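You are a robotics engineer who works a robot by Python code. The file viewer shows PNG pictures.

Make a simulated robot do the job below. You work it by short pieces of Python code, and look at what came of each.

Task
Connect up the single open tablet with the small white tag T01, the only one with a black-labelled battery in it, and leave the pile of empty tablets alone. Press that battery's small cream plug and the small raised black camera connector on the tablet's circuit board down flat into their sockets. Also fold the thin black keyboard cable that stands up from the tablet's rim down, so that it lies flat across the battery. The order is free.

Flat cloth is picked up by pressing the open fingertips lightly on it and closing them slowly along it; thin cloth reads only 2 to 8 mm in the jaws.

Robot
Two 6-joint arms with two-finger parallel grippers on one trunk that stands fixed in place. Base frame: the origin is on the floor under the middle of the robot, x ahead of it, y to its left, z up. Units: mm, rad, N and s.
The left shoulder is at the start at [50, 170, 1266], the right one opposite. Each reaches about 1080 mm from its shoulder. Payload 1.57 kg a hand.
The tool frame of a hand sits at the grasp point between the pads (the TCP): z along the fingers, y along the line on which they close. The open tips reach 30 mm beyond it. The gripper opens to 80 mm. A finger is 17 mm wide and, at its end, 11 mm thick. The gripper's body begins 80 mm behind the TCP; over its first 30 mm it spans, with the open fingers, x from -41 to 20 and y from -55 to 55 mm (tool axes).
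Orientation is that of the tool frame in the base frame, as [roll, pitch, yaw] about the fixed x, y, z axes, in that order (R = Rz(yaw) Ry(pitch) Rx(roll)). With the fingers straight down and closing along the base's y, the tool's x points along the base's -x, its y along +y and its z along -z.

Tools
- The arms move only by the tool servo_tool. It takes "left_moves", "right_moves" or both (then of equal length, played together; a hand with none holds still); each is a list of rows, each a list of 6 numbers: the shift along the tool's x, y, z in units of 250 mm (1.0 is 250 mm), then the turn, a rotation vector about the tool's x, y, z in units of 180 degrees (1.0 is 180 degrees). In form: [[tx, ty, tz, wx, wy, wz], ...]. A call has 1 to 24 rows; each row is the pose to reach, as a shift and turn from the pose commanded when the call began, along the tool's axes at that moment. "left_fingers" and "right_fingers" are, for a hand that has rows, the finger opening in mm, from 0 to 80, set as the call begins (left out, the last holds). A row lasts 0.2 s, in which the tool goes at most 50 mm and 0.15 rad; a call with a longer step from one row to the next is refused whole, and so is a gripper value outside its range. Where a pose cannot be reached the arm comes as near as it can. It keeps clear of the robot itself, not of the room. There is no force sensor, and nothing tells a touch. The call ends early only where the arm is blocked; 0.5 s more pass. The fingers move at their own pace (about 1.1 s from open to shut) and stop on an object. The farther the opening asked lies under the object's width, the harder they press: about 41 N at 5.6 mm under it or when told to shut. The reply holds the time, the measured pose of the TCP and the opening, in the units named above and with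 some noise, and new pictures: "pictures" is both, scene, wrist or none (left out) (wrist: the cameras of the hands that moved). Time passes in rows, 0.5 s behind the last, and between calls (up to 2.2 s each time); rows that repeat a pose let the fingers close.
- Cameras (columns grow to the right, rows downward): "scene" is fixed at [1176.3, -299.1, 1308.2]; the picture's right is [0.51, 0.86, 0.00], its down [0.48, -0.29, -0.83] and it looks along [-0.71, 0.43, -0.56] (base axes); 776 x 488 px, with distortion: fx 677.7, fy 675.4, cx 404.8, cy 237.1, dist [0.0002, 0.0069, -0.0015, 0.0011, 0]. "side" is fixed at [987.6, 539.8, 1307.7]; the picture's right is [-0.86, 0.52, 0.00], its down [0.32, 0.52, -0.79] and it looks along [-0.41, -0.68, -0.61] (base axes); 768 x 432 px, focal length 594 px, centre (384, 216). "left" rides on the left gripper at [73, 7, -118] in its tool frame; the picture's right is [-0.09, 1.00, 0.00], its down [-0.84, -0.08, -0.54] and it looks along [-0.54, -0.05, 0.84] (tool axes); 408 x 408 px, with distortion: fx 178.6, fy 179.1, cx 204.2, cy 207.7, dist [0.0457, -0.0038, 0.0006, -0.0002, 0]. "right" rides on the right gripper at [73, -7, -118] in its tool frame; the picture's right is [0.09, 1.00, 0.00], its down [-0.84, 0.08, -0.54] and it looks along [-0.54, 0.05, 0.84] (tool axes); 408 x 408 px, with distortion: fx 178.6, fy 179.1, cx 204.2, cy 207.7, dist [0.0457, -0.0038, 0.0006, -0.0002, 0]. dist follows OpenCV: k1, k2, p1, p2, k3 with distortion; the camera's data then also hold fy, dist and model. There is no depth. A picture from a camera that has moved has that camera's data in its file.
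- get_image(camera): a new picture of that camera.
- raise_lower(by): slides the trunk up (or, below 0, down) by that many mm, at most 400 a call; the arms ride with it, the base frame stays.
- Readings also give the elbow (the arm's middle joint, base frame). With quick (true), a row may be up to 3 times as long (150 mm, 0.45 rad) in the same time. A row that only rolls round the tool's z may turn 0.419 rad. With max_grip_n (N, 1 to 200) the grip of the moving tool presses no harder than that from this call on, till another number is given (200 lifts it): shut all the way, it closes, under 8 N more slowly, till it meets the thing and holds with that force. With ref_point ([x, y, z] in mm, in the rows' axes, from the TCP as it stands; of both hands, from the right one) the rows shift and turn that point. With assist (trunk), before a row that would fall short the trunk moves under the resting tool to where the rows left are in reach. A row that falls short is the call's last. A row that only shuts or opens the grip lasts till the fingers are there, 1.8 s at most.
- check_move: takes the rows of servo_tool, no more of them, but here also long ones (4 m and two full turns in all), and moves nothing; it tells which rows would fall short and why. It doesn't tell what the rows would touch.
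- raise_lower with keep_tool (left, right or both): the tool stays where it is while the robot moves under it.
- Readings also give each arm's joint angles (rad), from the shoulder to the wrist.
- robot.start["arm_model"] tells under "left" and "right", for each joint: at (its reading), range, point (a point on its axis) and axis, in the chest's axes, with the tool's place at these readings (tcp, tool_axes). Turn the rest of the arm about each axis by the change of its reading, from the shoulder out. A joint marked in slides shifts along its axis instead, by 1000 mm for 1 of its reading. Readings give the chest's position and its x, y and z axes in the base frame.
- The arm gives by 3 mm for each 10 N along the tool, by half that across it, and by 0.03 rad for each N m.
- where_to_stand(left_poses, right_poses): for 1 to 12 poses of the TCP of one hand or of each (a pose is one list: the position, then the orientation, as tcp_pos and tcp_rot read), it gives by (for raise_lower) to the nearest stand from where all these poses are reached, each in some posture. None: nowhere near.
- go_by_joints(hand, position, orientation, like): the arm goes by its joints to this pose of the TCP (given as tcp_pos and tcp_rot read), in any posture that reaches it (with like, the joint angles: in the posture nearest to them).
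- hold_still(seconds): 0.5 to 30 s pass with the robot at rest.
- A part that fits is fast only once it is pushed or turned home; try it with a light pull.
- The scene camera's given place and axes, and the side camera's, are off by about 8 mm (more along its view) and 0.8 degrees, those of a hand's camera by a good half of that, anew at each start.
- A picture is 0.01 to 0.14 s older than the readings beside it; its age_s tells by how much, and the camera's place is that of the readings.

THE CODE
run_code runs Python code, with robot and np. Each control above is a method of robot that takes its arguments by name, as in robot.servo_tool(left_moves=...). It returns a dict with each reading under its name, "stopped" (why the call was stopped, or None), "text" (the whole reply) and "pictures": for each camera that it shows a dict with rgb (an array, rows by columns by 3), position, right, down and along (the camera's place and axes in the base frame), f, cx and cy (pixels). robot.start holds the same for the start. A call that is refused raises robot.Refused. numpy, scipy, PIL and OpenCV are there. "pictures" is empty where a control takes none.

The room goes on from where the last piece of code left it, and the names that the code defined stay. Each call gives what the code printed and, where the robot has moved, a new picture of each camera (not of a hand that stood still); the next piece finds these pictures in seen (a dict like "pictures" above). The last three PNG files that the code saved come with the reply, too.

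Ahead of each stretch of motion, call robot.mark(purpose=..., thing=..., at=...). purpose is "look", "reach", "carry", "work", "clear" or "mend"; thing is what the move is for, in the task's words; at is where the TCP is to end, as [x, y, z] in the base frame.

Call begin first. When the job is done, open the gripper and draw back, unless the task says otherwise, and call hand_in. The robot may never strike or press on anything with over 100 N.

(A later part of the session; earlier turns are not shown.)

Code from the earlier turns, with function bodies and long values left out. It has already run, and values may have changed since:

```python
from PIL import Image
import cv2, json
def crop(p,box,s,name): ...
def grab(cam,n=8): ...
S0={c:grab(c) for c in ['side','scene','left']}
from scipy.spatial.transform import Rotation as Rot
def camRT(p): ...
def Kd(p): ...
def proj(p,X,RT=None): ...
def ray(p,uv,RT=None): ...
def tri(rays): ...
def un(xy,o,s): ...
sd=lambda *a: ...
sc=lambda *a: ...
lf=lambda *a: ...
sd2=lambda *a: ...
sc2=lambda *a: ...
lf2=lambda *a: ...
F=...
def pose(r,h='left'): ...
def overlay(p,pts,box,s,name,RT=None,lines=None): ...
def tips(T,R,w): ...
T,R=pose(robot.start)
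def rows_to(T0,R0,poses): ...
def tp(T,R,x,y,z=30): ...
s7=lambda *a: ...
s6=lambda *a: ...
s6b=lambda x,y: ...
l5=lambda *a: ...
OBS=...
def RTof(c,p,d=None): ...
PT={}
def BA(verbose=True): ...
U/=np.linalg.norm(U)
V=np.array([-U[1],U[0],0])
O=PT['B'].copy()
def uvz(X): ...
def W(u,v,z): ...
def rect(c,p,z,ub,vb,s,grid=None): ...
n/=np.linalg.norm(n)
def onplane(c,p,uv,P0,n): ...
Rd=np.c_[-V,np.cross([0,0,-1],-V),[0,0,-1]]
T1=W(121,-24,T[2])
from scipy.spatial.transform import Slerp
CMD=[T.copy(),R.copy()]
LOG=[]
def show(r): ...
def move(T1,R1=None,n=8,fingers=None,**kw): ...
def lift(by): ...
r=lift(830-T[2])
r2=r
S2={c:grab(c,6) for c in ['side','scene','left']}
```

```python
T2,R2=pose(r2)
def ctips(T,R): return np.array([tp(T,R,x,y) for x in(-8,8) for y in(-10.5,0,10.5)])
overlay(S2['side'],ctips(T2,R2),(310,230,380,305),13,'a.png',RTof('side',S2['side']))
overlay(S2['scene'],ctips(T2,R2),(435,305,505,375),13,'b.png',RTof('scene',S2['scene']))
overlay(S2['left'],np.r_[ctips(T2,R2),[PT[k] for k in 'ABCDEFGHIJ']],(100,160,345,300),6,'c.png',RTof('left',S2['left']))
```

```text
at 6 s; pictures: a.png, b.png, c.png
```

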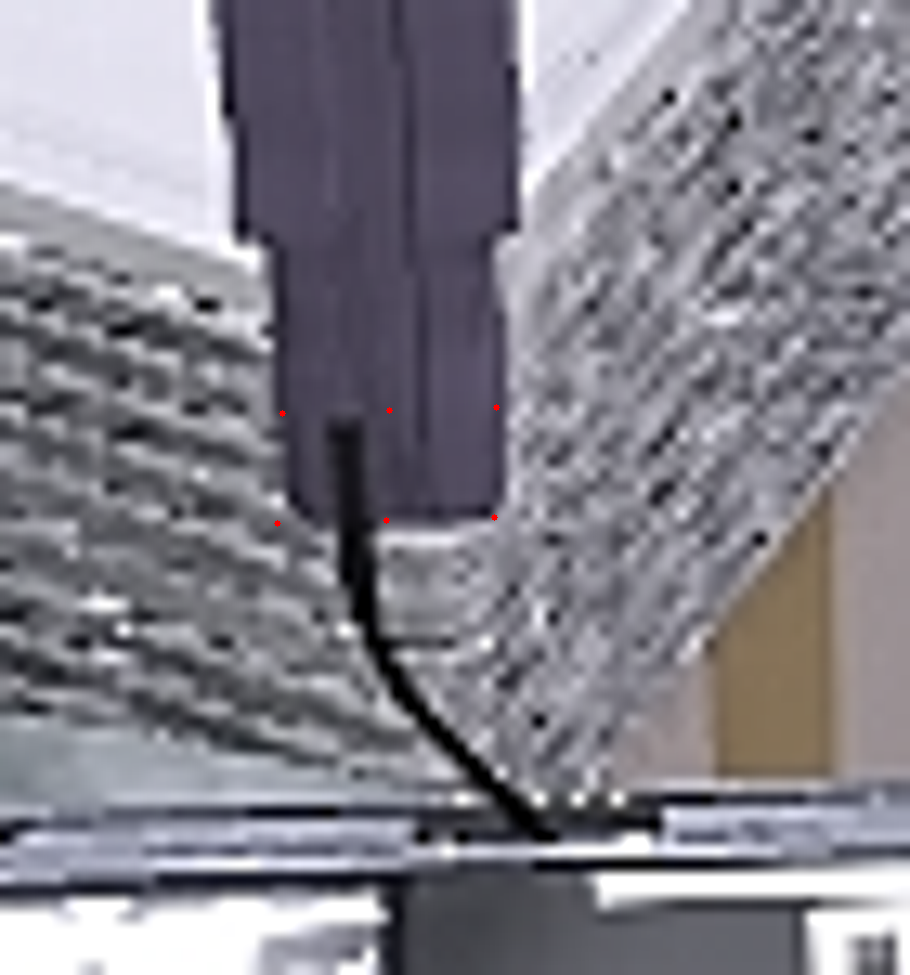

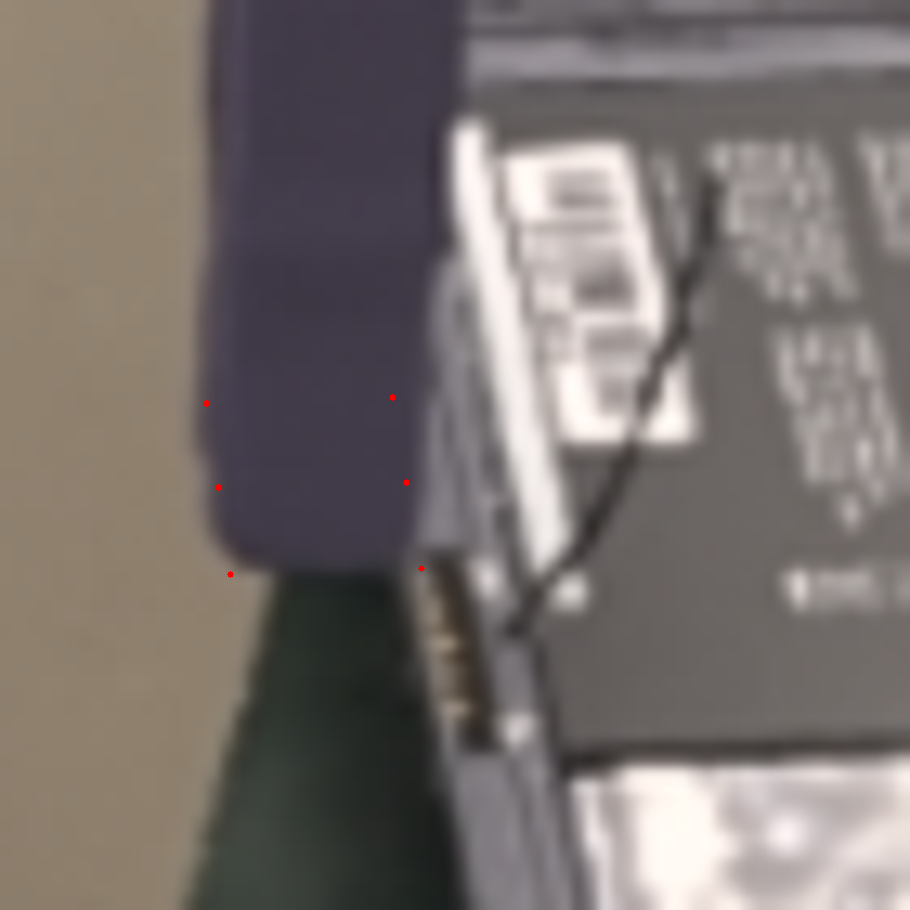

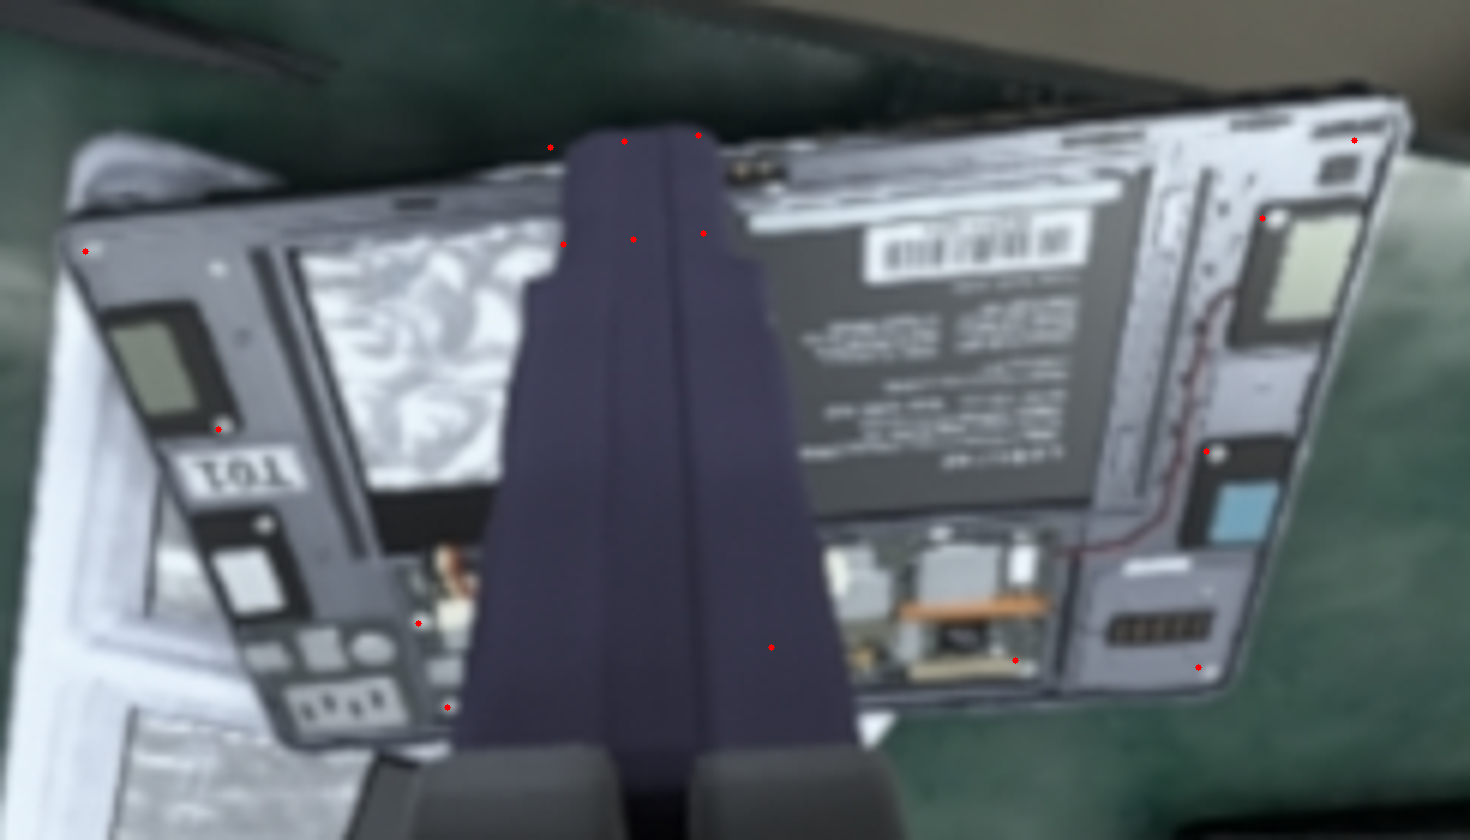

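```python
l6=lambda *a:un(a,(100,160),6)
for k,xy in dict(A=(95,248),F=(224,424),G=(1278,217),H=(1216,453),C=(1211,671),E=(1028,668),I=(421,622),D=(449,707)).items():
    OBS.append(('left',S2['left'],k,l6(*xy),.5))
OBS.append(('left',S2['left'],tp(T2,R2,8,0),l6(641,128),.7))
OBS.append(('side',S2['side'],tp(T2,R2,-8,0),un((398,526),(310,230),13),.4))
OBS.append(('scene',S2['scene'],tp(T2,R2,0,-10),un((320,571),(435,305),13),.4))
for k in ['plug','conn','csock','psock','ctip','cbase']: PT.pop(k,None)
BA()
for k in ['plug','conn','csock','psock','ctip','cbase']:
    X,e=tri([ray(S0[c],uv,RTof(c,S0[c])) for c,uv in F[k].items()]); print(k,uvz(X).round(1),e); PT[k]=X
robot.mark(purpose='work',thing='keyboard cable',at=[float(x) for x in W(125,44,830)])
r=move(W(125,44,CMD[0][2]),n=10); r3=r
S3={c:grab(c,6) for c in ['side','scene','left']}
crop(S3['side'],(280,250,410,380),8,'a.png')
crop(S3['scene'],(450,290,580,420),8,'b.png')
```

```text
side [-0.4 -0.7 -1.1] [0.06 0.07 0.45]
scene [  5.6   6.3 -15. ] [-0.24 -0.12 -0.1 ]
left [-3.6 -1.4  8.3] [-0.34 -0.19  0.08]
A [847.6   3.  766.8] [0.4 0.5 0.6]
B [648.5 110.8 768. ] [0.6 0.6 0.8]
C [715.4 235.8 767.2] [0.7 0.6 0.7]
D [878.6 145.7 765.7] [0.5 0.5 0.6]
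E [752.  212.7 765.1] [0.6 0.6 0.7]
F [857.7  46.4 767.9] [0.4 0.5 0.6]
G [665.6 117.4 768.3] [0.6 0.6 0.7]
H [691.7 166.9 768.4] [0.6 0.6 0.6]
I [864.3 117.2 765.8] [0.5 0.5 0.6]
J [799.1 173.1 765.8] [0.6 0.5 0.7]
lens [818.5 176.2 767.8] [0.6 0.5 0.7]
rms 0.8013719189945832
left [ 784.7836243   129.74757244 1014.54780405] [ 1.5 -0.9]
left [745.4980018   26.7186071  800.17632864] [-2.4  1.9]
side [753.19969959  40.74292694 800.22432857] [-1.2 -0. ]
plug [173.8  96.9 773.7] [0.8, 0.1, 0.8]
conn [135.8 130.4 774.7] [1.5, 3.4, 2.2]
csock [138.1 133.  766.1] [0.0, 0.0]
psock [175.2  98.3 765.9] [0.9, 0.9]
ctip [126.2  11.5 833.9] [0.1, 0.1]
cbase [ 1.099e+02 -2.000e-01  7.694e+02] [0.7, 0.7]
t 8.6 stopped None tcp [780.5  90.3 830. ] rot [3.138, 0.003, -2.073] w 0.0 tip uvz [125.2  44.6 800. ] chest z 1051.0 j [-0.11, 0.0, 0.154, 0.18, -0.005, -1.574, 1.18]
at 9 s; pictures: scene, left, side, a.png, b.png
```

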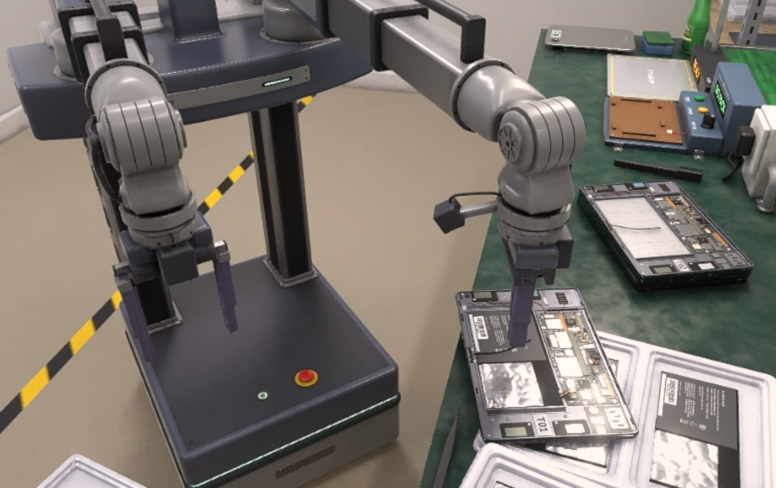

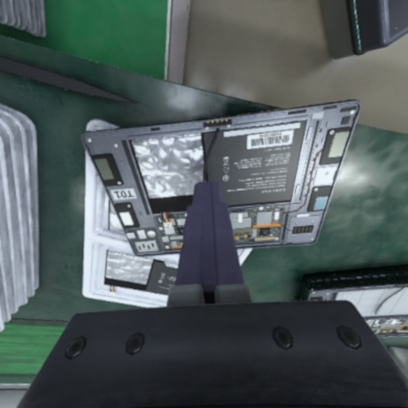

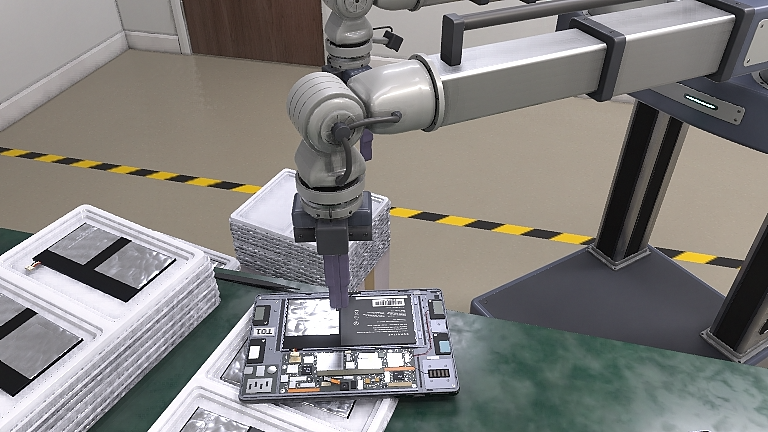

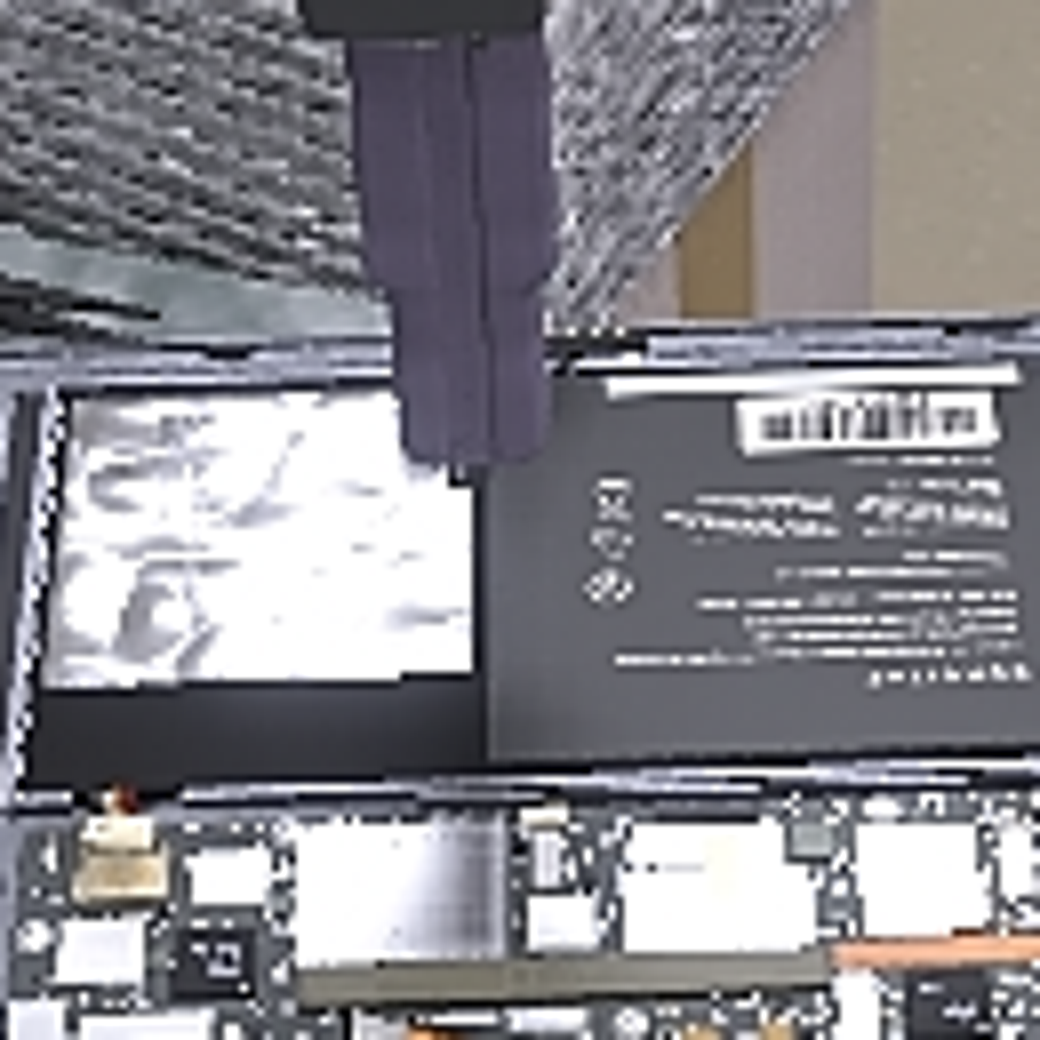

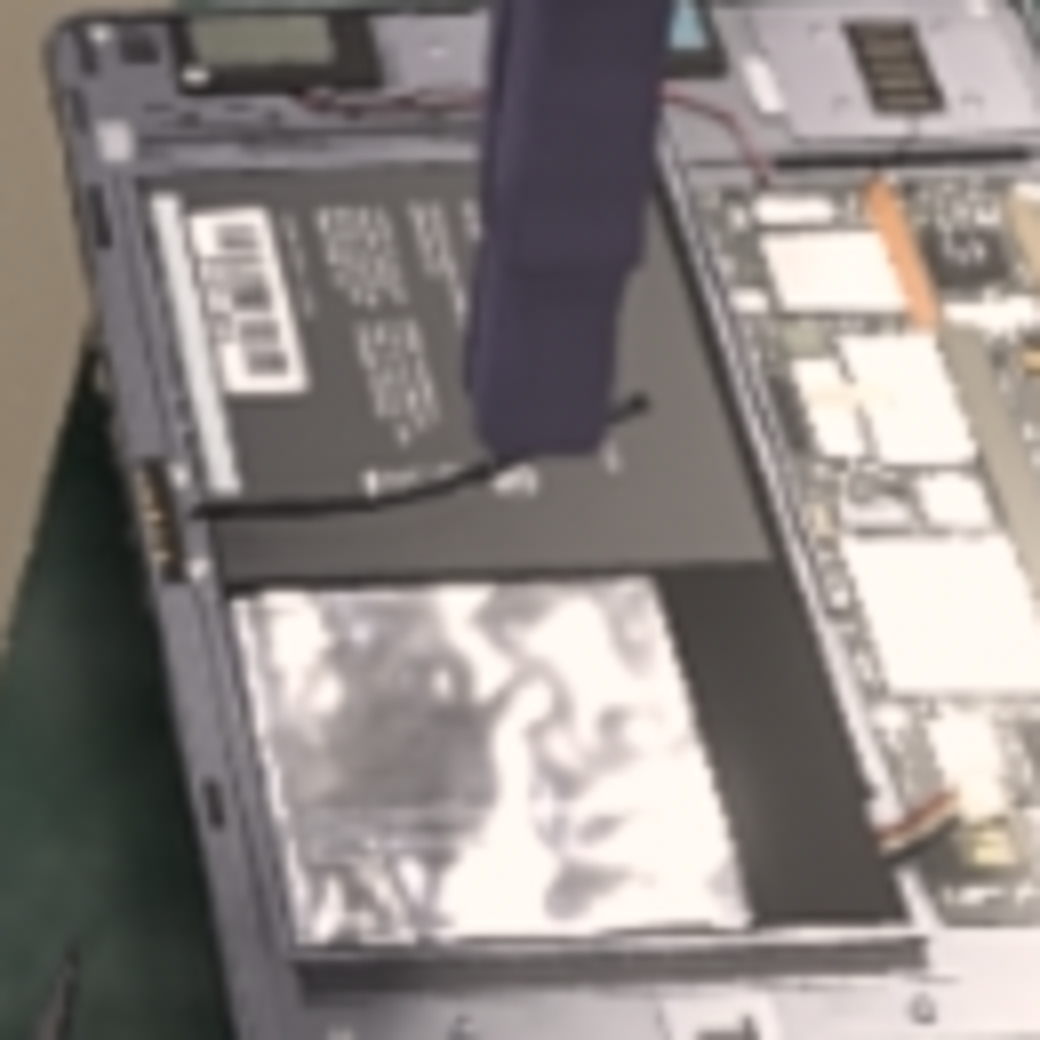

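```python
s8=lambda *a:un(a,(280,250),8); c8=lambda *a:un(a,(450,290),8)
for nm,a,b in [('bar1',(741,455),(308,392)),('bar2',(1000,446),(270,207)),('strip',(606,386),(229,492)),('strip2',(1019,373),(163,195)),('foil',(472,672),(652,578)),('tip',(461,480),(643,402))]:
    X,e=tri([ray(S3['side'],s8(*a),RTof('side',S3['side'])),ray(S3['scene'],c8(*b),RTof('scene',S3['scene']))]); print(nm,uvz(X).round(1),e)
Image.fromarray(rect('left',S3['left'],767,(90,200),(70,155),10,10)).save('a.png')
```

```text
bar1 [ 84.3  20.4 767.2] [0.0, 0.0]
bar2 [ 43.7  20.6 768.1] [0.1, 0.1]
strip [105.4   5.6 768. ] [0.3, 0.3]
strip2 [ 39.6   4.6 767.8] [0.1, 0.1]
foil [125.3  63.2 767.4] [0.1, 0.1]
tip [125.9  57.8 802.2] [0.5, 0.5]
at 9 s; pictures: a.png
```

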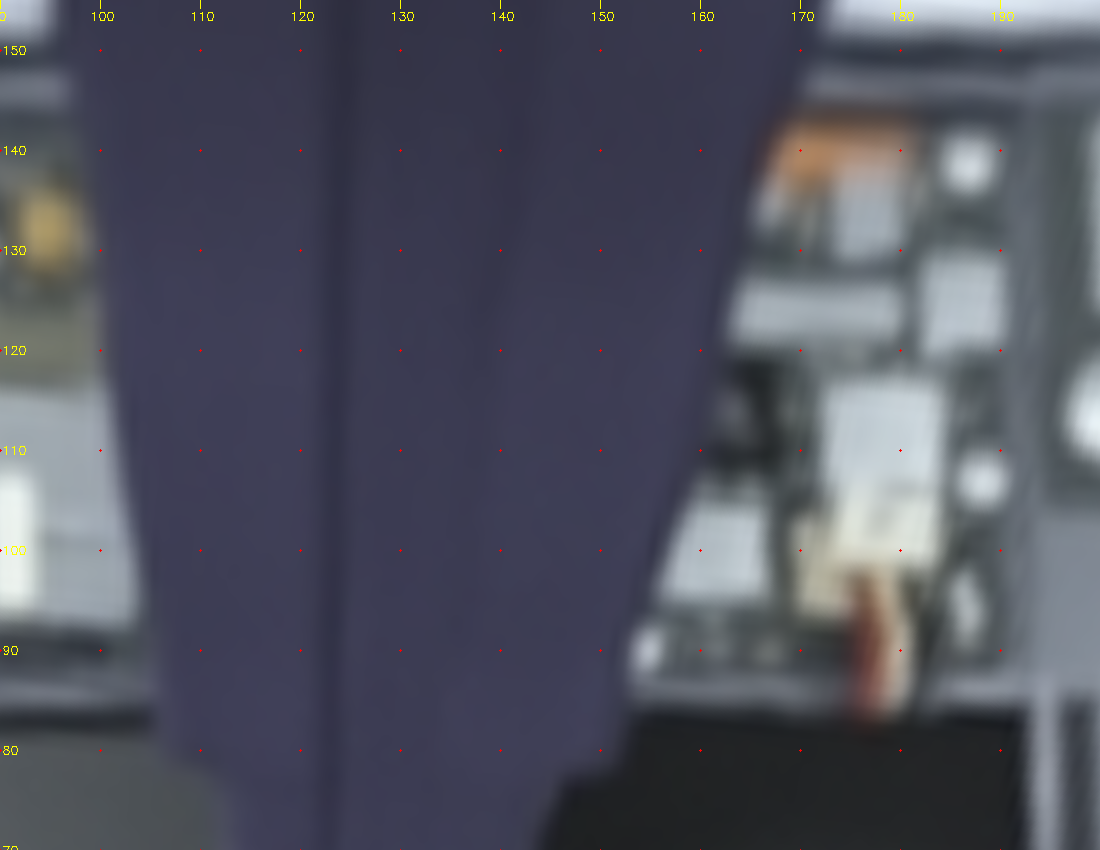

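```python
robot.mark(purpose='work',thing='keyboard cable',at=[float(x) for x in W(125,44,798)])
r=lift(-32); r4=r
S4={c:grab(c,6) for c in ['side','scene','left']}
crop(S4['side'],(280,270,410,400),8,'a.png')
crop(S4['scene'],(450,290,580,420),8,'b.png')
crop(S4['left'],(130,90,290,250),6,'c.png')
```

```text
t 9.8 stopped the arm was blocked; the commanded pose is now the measured one tcp [779.1  91.9 800.1] rot [3.138, 0.003, -2.073] w 0.0 tip uvz [123.2  45.3 770.1] chest z 1019.7 j [-0.108, 0.0, 0.154, 0.18, -0.005, -1.573, 1.178]
at 10 s; pictures: scene, right, left, side, a.png, b.png, c.png
```

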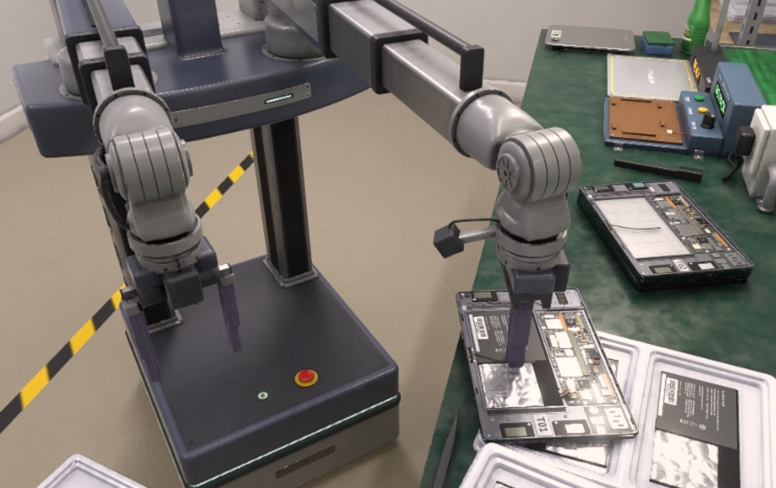

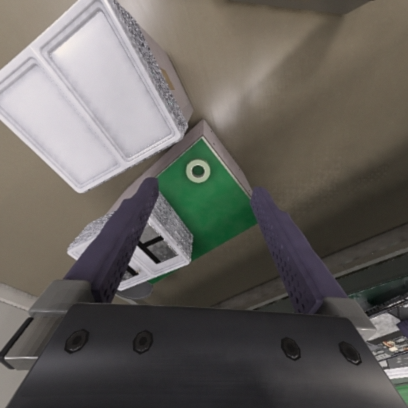

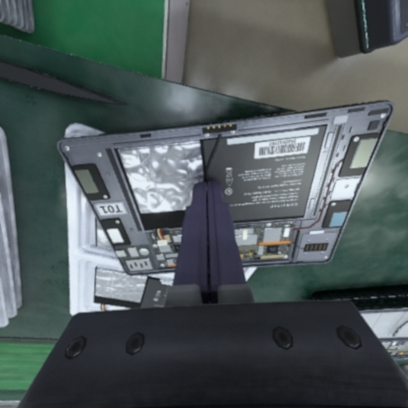

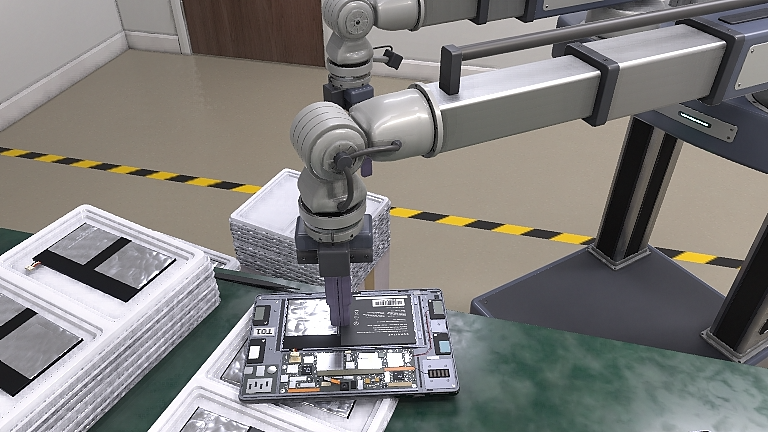

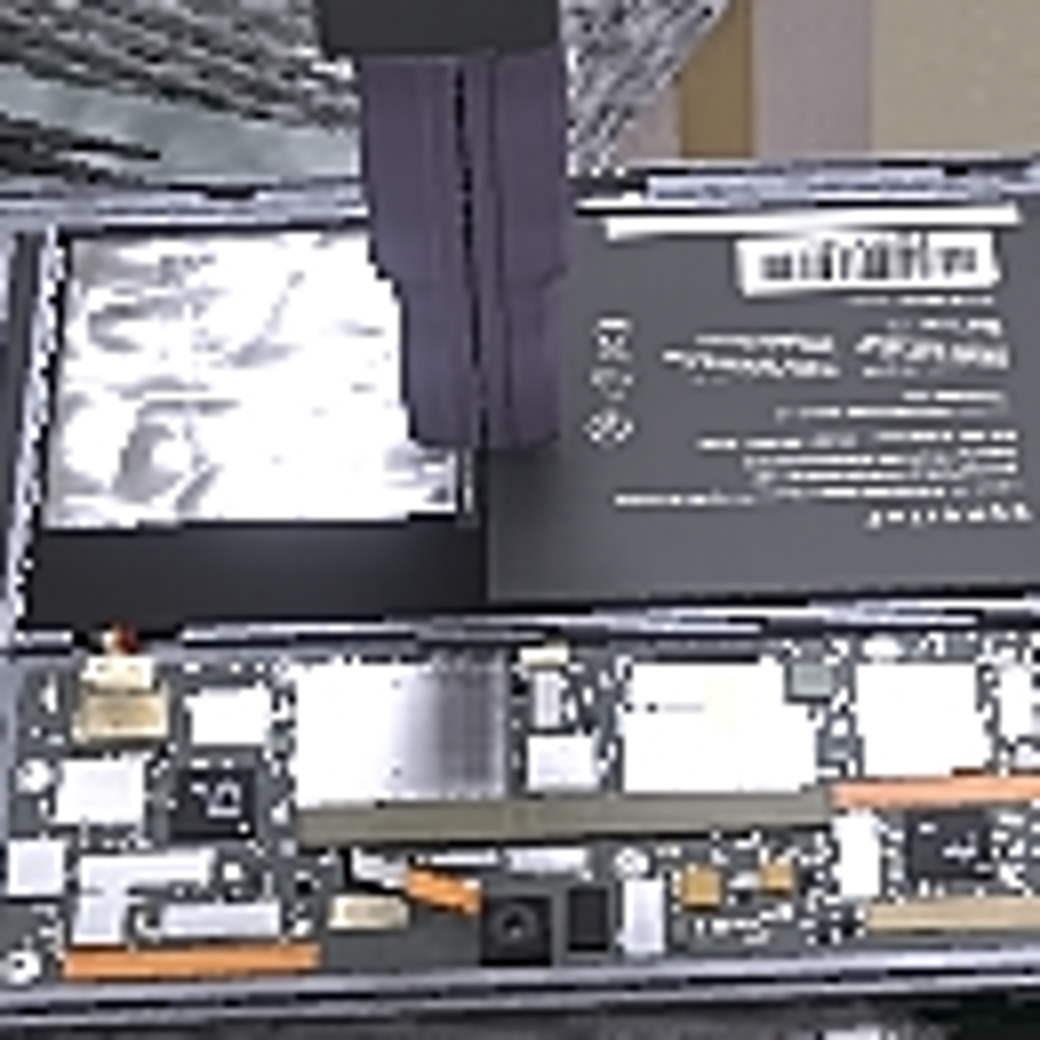

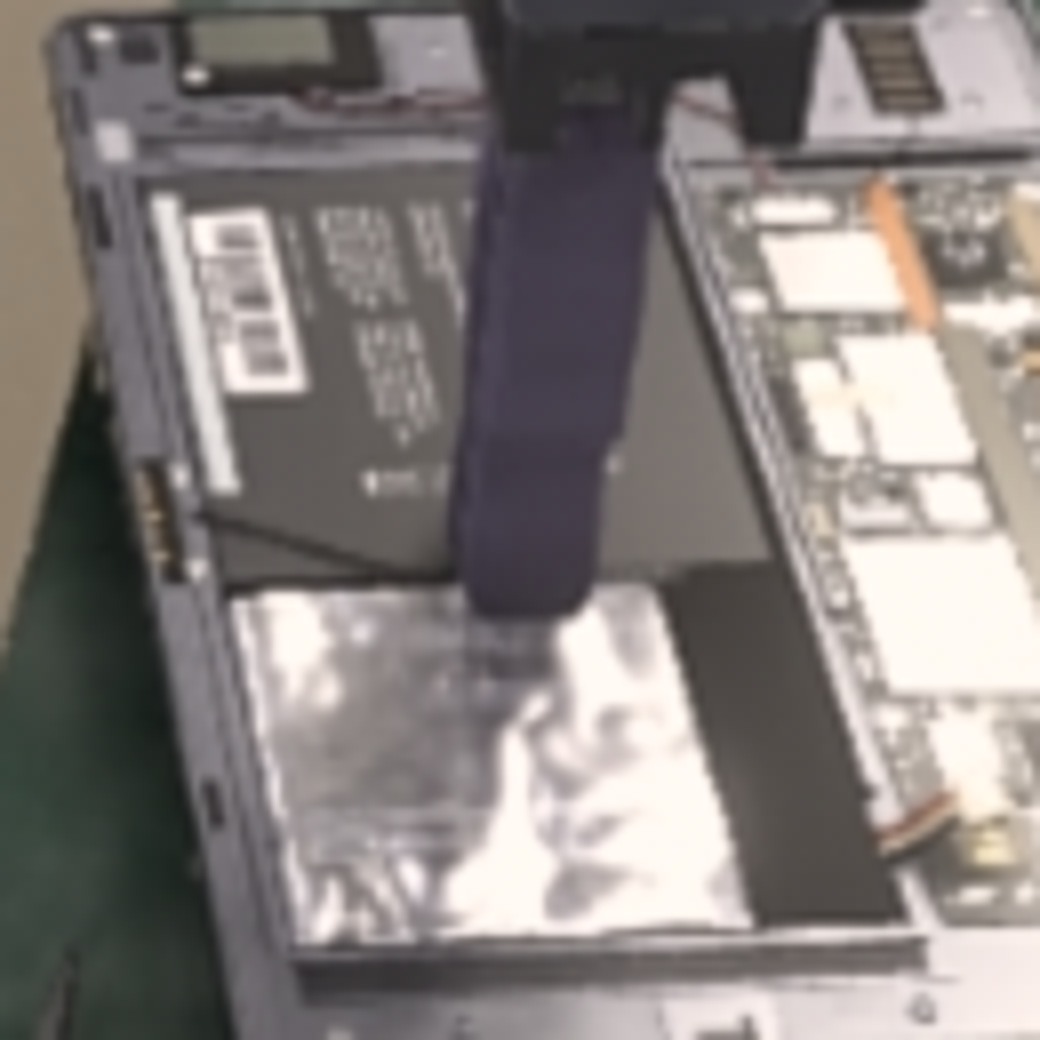

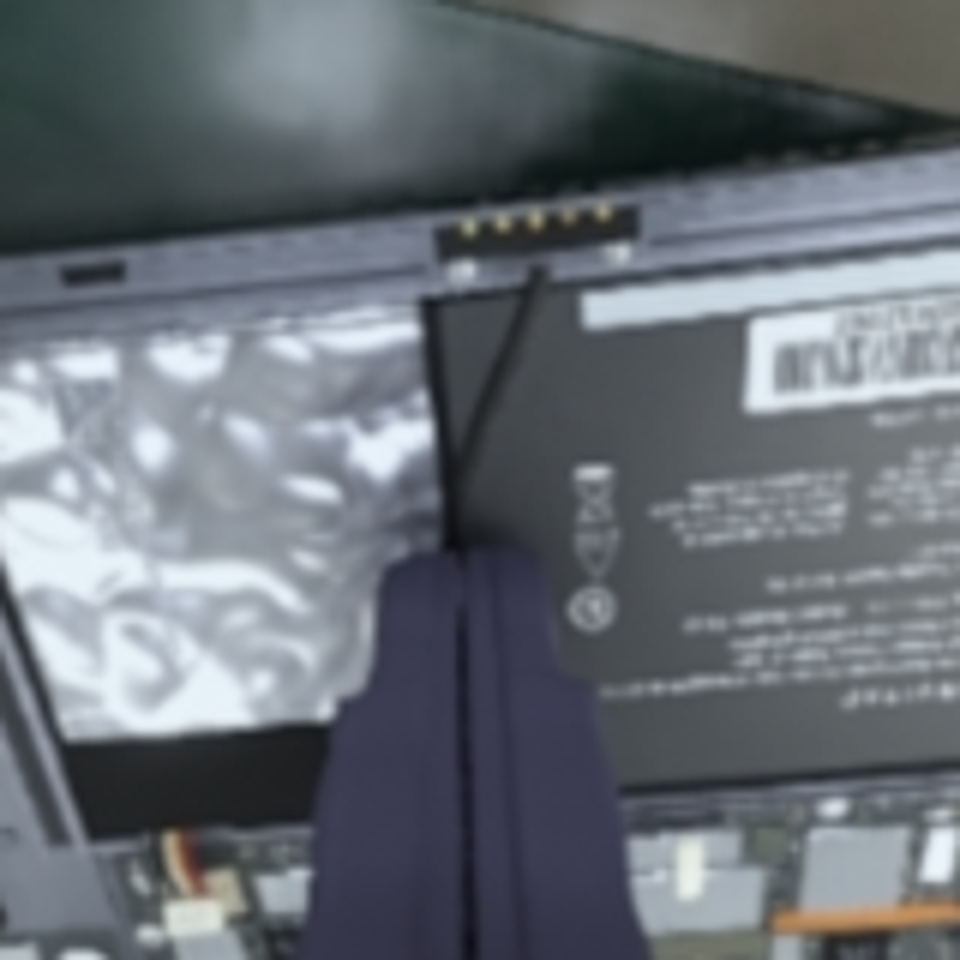

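```python
CMD[0],CMD[1]=pose(r4)
robot.mark(purpose='clear',thing='keyboard cable',at=[float(x) for x in CMD[0]+[0,0,18]])
r=lift(18); r5=r
S5={c:grab(c,6) for c in ['side','scene','left']}
crop(S5['side'],(280,270,410,400),8,'a.png')
crop(S5['scene'],(450,290,580,420),8,'b.png')
crop(S5['left'],(130,110,290,270),6,'c.png')
```

```text
t 10.5 stopped None tcp [779.8  91.1 818.8] rot [3.138, 0.003, -2.073] w 0.0 tip uvz [124.2  44.9 788.8] chest z 1038.4 j [-0.108, 0.0, 0.154, 0.18, -0.005, -1.574, 1.178]
at 11 s; pictures: scene, right, left, side, a.png, b.png, c.png
```

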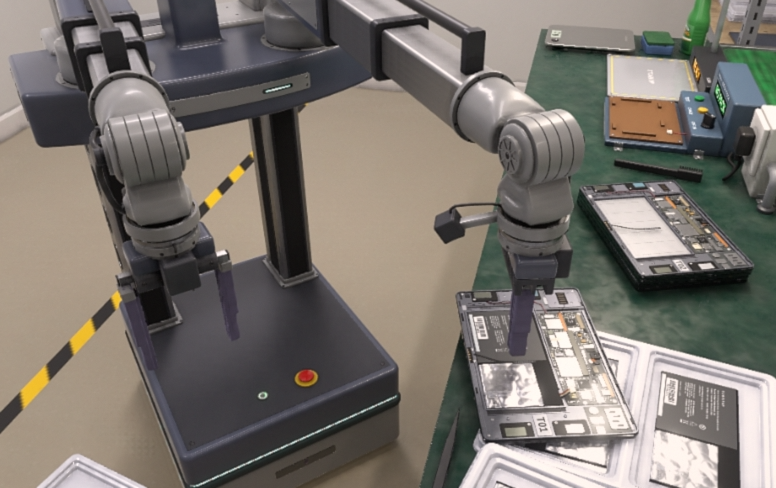

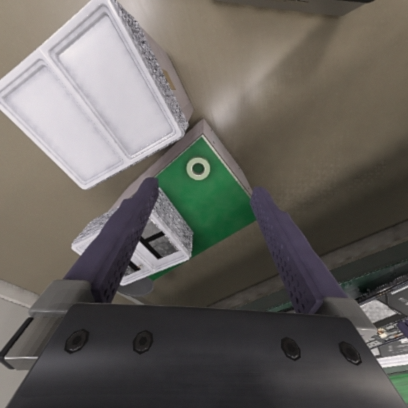

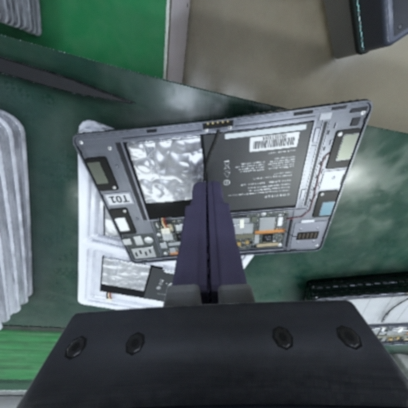

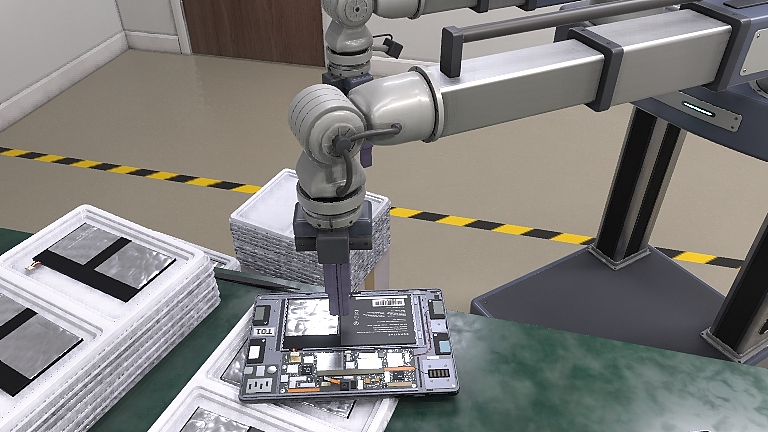

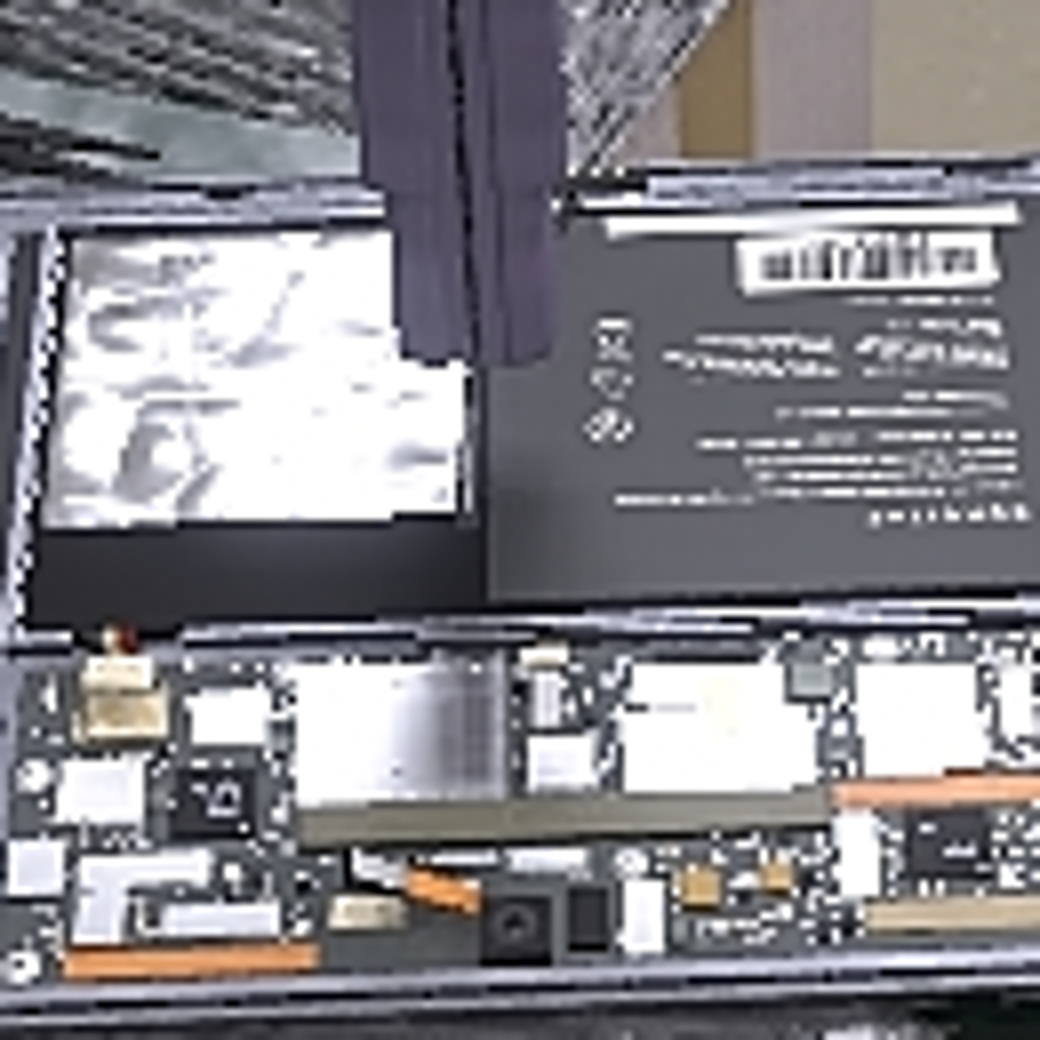

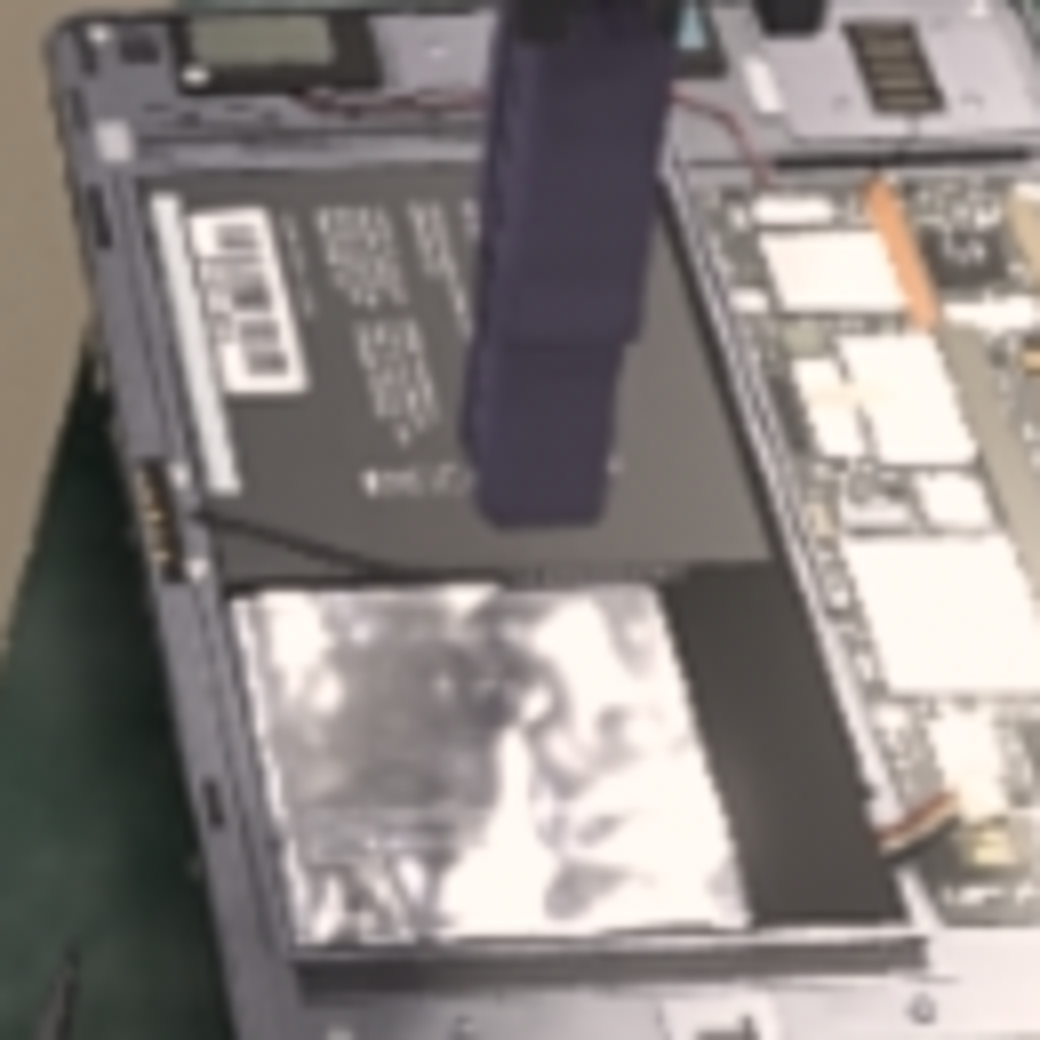

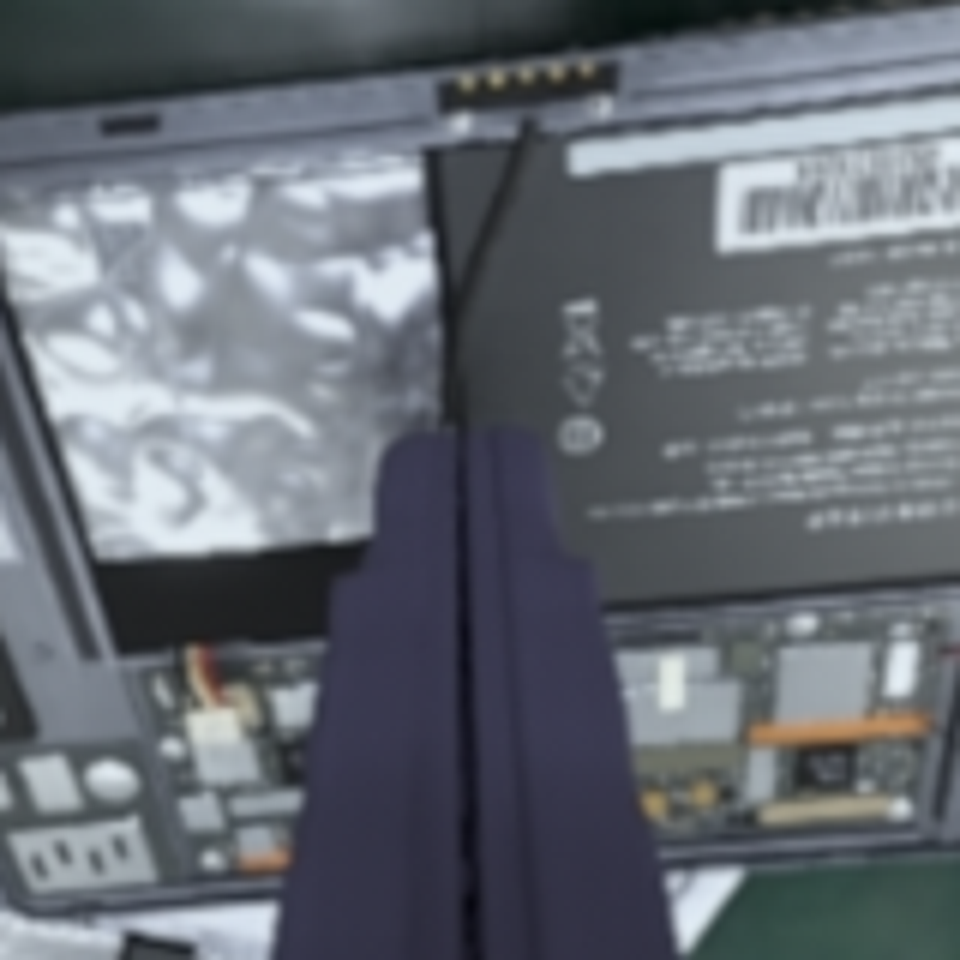

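```python
CMD[0]=np.r_[(pose(r4)[0][:2]+pose(r5)[0][:2])/2,pose(r5)[0][2]]
def tcp_for(u,v,z=None):
    R_=CMD[1]; X=W(u,v,0)-R_@[0,0,30]; X[2]=CMD[0][2] if z is None else z+30; return X
robot.mark(purpose='reach',thing="battery's cream plug",at=[float(x) for x in tcp_for(176,99)])
r=move(tcp_for(176,99),n=7); r6=r
S6={c:grab(c,6) for c in ['side','scene','left']}
T6,R6=pose(r6)
def foot(T,R,z):
    c=[tp(T,R,x,y) for x,y in[(-8.5,-11),(-8.5,11),(8.5,11),(8.5,-11),(-8.5,-11)]]
    c=np.array(c); 
    if z is not None: c[:,2]=z
    return c
overlay(S6['side'],None,(265,315,335,385),14,'a.png',RTof('side',S6['side']),[foot(T6,R6,None),foot(T6,R6,767)])
overlay(S6['scene'],None,(540,355,610,425),14,'b.png',RTof('scene',S6['scene']),[foot(T6,R6,None),foot(T6,R6,767)])
overlay(S6['left'],None,(160,140,300,260),8,'c.png',RTof('left',S6['left']),[foot(T6,R6,None),foot(T6,R6,767)])
```

```text
t 12.3 stopped None tcp [852.9 114.4 818.2] rot [3.138, 0.003, -2.073] w 0.0 tip uvz [177.4 100.3 788.2] chest z 1037.3 j [-0.072, 0.0, 0.19, 0.215, -0.005, -1.574, 1.141]
at 12 s; pictures: scene, left, side, a.png, b.png, c.png
```

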